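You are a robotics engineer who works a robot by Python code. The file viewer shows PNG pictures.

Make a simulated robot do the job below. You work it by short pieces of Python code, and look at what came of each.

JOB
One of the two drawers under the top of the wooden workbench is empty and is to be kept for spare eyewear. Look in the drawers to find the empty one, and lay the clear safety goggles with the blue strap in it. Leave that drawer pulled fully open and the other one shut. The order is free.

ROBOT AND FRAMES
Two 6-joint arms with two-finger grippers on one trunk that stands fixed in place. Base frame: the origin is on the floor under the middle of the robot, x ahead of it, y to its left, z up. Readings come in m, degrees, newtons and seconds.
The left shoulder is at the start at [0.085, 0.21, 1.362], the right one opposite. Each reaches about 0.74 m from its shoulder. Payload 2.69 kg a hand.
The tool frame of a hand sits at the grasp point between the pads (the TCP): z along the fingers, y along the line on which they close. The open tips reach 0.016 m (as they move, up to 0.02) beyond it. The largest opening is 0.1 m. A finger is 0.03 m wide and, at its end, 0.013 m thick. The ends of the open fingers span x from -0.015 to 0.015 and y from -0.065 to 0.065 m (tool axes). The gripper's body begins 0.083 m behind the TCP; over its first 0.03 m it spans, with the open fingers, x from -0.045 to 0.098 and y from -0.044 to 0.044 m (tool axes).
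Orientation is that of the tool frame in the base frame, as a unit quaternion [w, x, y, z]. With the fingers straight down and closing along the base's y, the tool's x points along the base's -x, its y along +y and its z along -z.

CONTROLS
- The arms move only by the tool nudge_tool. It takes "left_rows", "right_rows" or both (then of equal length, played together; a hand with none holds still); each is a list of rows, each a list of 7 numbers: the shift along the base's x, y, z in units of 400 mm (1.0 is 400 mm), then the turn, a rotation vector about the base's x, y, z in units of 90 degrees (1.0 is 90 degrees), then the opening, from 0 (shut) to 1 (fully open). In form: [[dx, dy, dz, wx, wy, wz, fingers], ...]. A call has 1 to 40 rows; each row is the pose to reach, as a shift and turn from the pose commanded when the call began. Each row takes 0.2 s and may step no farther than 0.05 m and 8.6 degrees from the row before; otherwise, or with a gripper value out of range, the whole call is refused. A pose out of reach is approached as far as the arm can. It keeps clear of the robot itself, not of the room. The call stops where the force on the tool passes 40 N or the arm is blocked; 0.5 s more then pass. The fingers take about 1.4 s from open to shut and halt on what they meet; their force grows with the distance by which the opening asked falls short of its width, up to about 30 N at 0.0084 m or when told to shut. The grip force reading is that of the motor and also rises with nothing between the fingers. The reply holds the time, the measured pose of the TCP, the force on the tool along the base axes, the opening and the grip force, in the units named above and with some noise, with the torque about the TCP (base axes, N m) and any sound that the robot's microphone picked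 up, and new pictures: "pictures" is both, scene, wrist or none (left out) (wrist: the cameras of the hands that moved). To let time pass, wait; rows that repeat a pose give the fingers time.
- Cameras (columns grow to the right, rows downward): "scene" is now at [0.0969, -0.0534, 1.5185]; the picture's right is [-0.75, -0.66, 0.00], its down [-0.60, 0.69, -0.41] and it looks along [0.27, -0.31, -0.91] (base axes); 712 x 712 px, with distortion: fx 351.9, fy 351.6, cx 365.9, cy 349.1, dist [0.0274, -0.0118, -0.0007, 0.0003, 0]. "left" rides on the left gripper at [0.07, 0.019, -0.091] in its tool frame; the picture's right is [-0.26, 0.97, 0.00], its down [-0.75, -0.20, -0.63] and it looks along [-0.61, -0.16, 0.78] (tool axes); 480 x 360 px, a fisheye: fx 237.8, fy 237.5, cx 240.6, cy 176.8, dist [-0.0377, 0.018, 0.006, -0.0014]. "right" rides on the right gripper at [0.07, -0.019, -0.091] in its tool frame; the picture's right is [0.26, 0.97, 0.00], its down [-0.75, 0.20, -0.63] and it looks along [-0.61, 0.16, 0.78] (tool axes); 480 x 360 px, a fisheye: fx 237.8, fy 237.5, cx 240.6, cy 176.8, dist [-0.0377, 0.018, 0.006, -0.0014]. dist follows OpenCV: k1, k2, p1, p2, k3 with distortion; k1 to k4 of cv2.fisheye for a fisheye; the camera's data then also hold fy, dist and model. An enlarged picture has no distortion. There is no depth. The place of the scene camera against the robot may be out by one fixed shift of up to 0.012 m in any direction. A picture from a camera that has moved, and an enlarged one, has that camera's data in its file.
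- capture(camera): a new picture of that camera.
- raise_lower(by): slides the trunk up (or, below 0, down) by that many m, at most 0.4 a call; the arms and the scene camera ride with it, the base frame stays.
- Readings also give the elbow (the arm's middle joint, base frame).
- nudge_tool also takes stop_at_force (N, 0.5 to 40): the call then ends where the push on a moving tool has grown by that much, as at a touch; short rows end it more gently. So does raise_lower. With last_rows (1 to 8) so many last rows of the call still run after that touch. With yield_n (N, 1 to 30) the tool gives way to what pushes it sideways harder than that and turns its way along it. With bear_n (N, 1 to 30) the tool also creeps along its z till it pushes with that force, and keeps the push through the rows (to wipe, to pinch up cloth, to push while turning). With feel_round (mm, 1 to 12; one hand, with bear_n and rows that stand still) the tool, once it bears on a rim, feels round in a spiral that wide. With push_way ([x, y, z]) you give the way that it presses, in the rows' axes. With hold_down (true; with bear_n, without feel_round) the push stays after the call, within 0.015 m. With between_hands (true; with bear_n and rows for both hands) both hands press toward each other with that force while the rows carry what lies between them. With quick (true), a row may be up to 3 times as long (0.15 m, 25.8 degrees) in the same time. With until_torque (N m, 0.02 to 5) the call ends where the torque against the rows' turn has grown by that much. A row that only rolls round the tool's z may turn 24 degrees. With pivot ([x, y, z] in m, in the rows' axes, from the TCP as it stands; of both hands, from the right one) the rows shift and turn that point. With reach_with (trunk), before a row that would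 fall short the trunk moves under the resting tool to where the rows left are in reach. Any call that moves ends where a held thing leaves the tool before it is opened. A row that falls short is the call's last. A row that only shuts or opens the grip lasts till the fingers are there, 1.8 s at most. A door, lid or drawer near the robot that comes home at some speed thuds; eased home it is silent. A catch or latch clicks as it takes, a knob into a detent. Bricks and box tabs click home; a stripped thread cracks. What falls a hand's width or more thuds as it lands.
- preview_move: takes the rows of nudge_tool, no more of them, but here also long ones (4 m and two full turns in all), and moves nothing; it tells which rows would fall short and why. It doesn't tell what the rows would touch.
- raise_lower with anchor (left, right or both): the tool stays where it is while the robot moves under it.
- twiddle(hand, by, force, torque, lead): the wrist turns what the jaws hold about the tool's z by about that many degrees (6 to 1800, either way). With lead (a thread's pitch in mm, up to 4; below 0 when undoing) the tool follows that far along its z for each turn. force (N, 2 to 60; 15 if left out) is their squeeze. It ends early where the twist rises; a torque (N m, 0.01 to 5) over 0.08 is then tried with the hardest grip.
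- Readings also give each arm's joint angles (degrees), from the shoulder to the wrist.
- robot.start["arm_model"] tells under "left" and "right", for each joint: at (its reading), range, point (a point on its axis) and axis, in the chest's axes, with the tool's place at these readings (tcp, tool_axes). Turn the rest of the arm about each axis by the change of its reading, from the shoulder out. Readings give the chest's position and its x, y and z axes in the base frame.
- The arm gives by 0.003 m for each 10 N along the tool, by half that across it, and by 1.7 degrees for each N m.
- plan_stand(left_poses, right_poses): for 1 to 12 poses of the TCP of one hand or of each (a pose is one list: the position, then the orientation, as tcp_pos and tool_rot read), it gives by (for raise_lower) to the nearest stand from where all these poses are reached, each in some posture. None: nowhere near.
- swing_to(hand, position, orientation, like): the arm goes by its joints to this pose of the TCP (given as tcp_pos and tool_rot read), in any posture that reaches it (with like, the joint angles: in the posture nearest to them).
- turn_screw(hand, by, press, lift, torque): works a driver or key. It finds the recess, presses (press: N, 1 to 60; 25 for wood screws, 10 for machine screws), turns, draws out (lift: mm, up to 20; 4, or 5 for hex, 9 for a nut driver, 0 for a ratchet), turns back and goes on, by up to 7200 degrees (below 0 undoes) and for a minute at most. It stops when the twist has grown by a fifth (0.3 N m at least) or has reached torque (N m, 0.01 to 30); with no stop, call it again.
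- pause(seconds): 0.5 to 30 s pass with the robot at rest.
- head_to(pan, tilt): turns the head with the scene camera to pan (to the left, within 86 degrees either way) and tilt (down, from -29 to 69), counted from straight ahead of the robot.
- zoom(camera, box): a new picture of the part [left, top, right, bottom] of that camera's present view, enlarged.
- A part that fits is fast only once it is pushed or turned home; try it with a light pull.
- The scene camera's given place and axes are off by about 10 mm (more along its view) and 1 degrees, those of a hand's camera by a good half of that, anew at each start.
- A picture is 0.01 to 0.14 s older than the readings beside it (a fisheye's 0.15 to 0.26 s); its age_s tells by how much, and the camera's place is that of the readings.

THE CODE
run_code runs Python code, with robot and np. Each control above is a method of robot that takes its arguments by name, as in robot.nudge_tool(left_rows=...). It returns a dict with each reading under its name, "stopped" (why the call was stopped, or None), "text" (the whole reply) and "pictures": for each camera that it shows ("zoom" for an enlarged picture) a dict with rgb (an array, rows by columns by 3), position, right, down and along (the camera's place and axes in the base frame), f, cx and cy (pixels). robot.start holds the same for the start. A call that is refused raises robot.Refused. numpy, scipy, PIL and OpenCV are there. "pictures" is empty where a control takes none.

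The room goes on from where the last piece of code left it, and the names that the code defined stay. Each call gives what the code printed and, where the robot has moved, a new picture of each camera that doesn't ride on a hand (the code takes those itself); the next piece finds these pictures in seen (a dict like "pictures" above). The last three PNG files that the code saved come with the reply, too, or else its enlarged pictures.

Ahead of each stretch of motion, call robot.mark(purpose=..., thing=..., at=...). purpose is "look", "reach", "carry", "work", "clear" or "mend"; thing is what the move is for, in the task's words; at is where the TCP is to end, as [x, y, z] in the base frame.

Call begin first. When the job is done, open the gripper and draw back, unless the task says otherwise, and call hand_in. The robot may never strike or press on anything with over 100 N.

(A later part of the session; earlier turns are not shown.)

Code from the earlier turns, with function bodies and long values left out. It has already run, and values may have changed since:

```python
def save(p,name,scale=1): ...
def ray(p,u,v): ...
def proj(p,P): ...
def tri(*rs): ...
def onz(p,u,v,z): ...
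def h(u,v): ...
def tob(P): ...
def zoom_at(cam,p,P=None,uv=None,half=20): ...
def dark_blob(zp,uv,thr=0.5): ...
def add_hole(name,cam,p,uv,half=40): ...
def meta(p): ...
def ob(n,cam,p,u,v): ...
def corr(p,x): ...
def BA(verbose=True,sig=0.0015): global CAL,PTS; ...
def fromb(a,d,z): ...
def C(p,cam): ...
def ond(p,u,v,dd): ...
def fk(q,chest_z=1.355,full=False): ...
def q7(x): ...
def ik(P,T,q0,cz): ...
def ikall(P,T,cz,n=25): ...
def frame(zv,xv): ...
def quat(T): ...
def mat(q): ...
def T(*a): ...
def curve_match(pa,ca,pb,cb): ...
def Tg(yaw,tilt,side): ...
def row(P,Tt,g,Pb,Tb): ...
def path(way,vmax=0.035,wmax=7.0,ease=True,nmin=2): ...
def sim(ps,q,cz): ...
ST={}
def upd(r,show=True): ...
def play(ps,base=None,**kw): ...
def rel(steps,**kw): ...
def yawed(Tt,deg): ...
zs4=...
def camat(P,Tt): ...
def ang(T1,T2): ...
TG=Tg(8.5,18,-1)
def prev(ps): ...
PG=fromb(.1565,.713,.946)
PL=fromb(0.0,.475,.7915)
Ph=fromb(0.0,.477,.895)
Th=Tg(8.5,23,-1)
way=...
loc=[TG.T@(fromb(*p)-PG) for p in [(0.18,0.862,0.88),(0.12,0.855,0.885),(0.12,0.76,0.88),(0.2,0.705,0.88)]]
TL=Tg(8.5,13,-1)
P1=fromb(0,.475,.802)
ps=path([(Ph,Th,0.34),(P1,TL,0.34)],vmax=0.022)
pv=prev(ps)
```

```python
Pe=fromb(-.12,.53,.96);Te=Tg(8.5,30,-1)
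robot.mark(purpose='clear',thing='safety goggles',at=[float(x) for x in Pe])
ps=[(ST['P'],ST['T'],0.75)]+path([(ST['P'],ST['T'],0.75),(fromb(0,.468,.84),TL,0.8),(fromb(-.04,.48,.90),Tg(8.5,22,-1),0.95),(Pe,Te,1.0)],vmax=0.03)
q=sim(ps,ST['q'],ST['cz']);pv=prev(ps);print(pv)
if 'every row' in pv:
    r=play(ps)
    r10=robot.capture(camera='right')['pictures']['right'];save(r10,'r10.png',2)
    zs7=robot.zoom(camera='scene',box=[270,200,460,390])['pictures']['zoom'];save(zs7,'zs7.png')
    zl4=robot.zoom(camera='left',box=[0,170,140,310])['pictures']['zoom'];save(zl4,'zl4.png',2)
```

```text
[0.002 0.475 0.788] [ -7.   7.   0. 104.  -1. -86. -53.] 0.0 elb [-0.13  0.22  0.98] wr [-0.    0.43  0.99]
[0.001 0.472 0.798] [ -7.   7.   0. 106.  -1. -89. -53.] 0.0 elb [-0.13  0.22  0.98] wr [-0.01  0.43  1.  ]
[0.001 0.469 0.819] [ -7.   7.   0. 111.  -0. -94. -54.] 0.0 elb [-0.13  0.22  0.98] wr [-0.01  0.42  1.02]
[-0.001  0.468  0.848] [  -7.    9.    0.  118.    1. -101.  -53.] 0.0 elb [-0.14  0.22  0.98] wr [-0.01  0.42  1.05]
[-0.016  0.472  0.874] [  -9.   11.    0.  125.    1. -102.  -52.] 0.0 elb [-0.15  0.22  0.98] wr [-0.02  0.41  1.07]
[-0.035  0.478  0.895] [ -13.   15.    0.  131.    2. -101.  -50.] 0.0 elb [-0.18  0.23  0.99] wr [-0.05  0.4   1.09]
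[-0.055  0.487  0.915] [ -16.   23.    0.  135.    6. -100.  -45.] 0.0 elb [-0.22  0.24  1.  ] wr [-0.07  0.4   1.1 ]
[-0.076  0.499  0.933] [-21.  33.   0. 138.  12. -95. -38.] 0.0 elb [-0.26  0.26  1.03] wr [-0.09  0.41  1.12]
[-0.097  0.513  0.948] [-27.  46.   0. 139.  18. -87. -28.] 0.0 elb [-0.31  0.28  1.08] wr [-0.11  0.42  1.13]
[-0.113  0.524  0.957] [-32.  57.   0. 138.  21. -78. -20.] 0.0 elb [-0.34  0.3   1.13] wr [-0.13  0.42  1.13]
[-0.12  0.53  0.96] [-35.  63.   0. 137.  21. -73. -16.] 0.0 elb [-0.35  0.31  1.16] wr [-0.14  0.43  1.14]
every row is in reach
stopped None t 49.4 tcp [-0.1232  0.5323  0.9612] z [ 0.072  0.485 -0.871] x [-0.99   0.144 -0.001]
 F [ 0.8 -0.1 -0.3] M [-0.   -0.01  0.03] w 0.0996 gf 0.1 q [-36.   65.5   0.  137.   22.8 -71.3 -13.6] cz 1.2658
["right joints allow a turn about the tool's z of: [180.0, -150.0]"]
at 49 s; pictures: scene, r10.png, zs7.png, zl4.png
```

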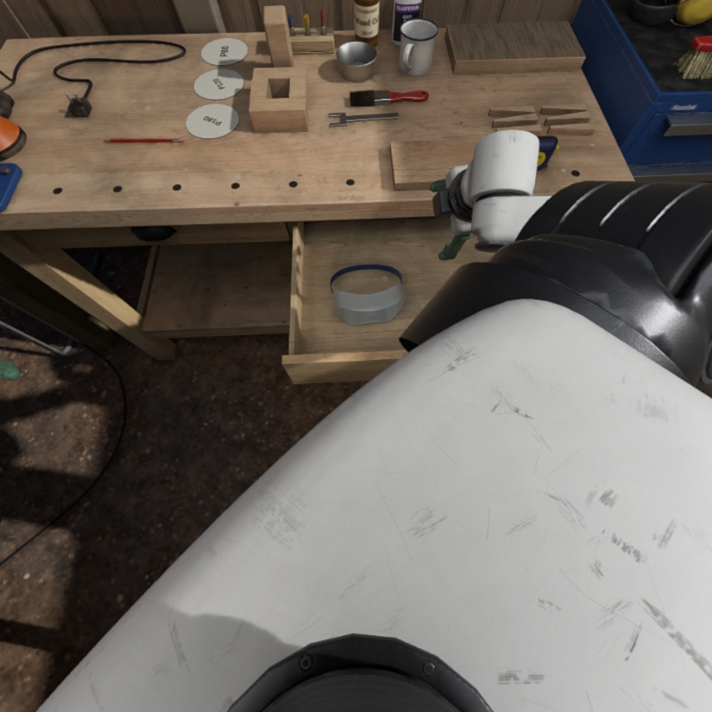

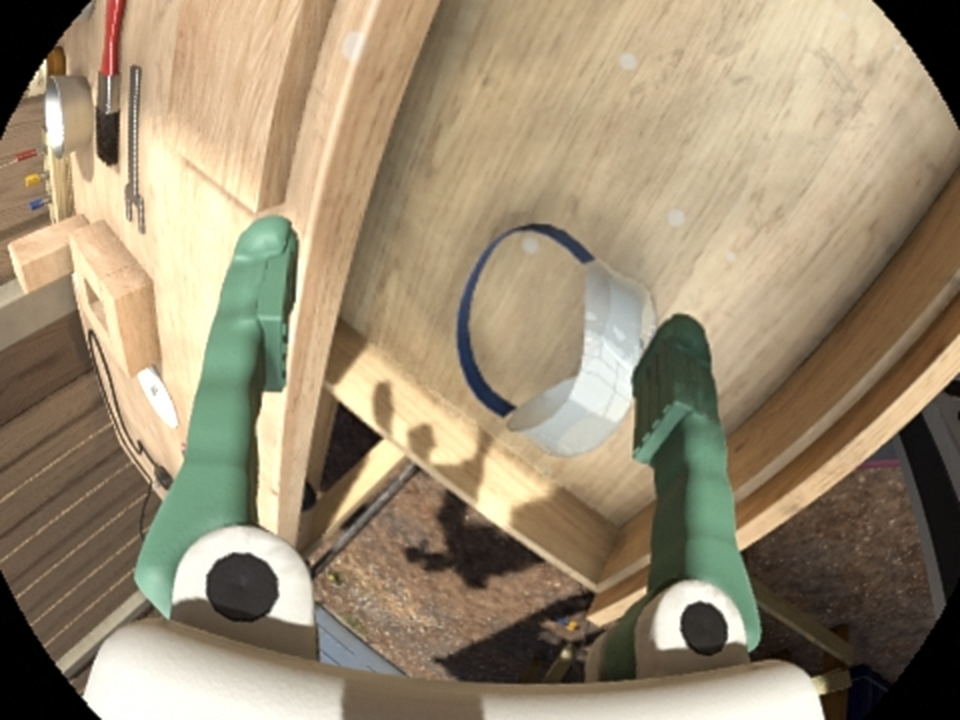

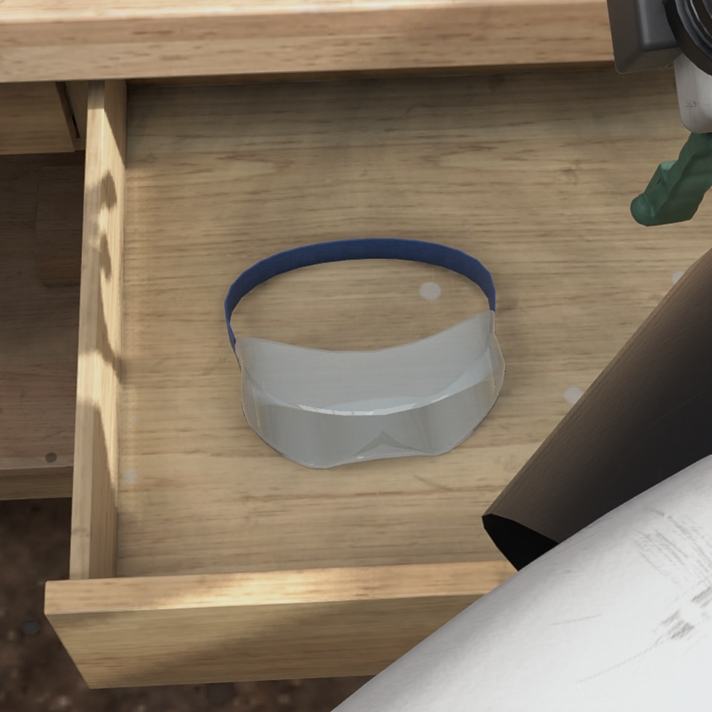

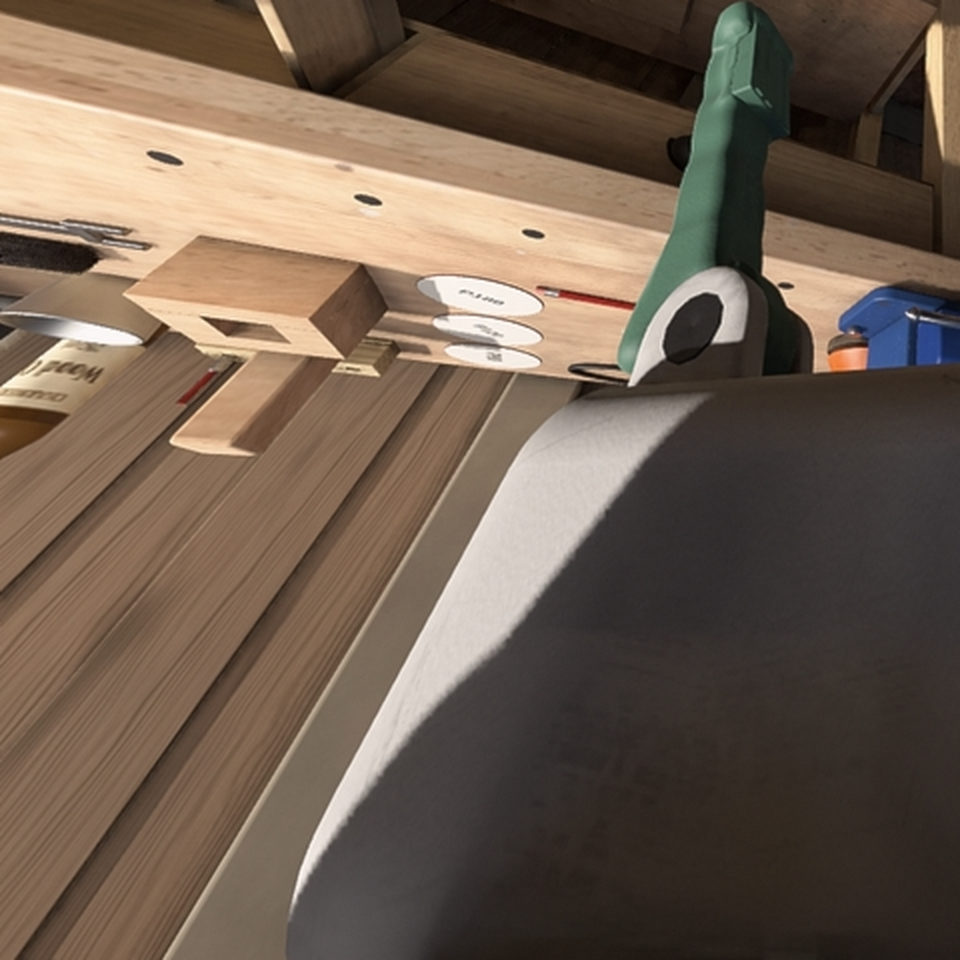

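```python
print('at the stop',tob(onz(C(zs4,'scene'),268,264,0.7255)),tob(onz(C(zs4,'scene'),12,457,0.828)))
print('now        ',tob(onz(C(zs7,'scene'),430,291,0.7255)),tob(onz(C(zs7,'scene'),45,614,0.828)))
```

```text
at the stop [-0.0346  0.584   0.7255] [0.1751 0.3346 0.828 ]
now         [-0.0344  0.5848  0.7255] [0.1749 0.3356 0.828 ]
at 49 s; pictures: none, as the robot has not moved
```

Request:
hand_in()

```text
Handed in.
```

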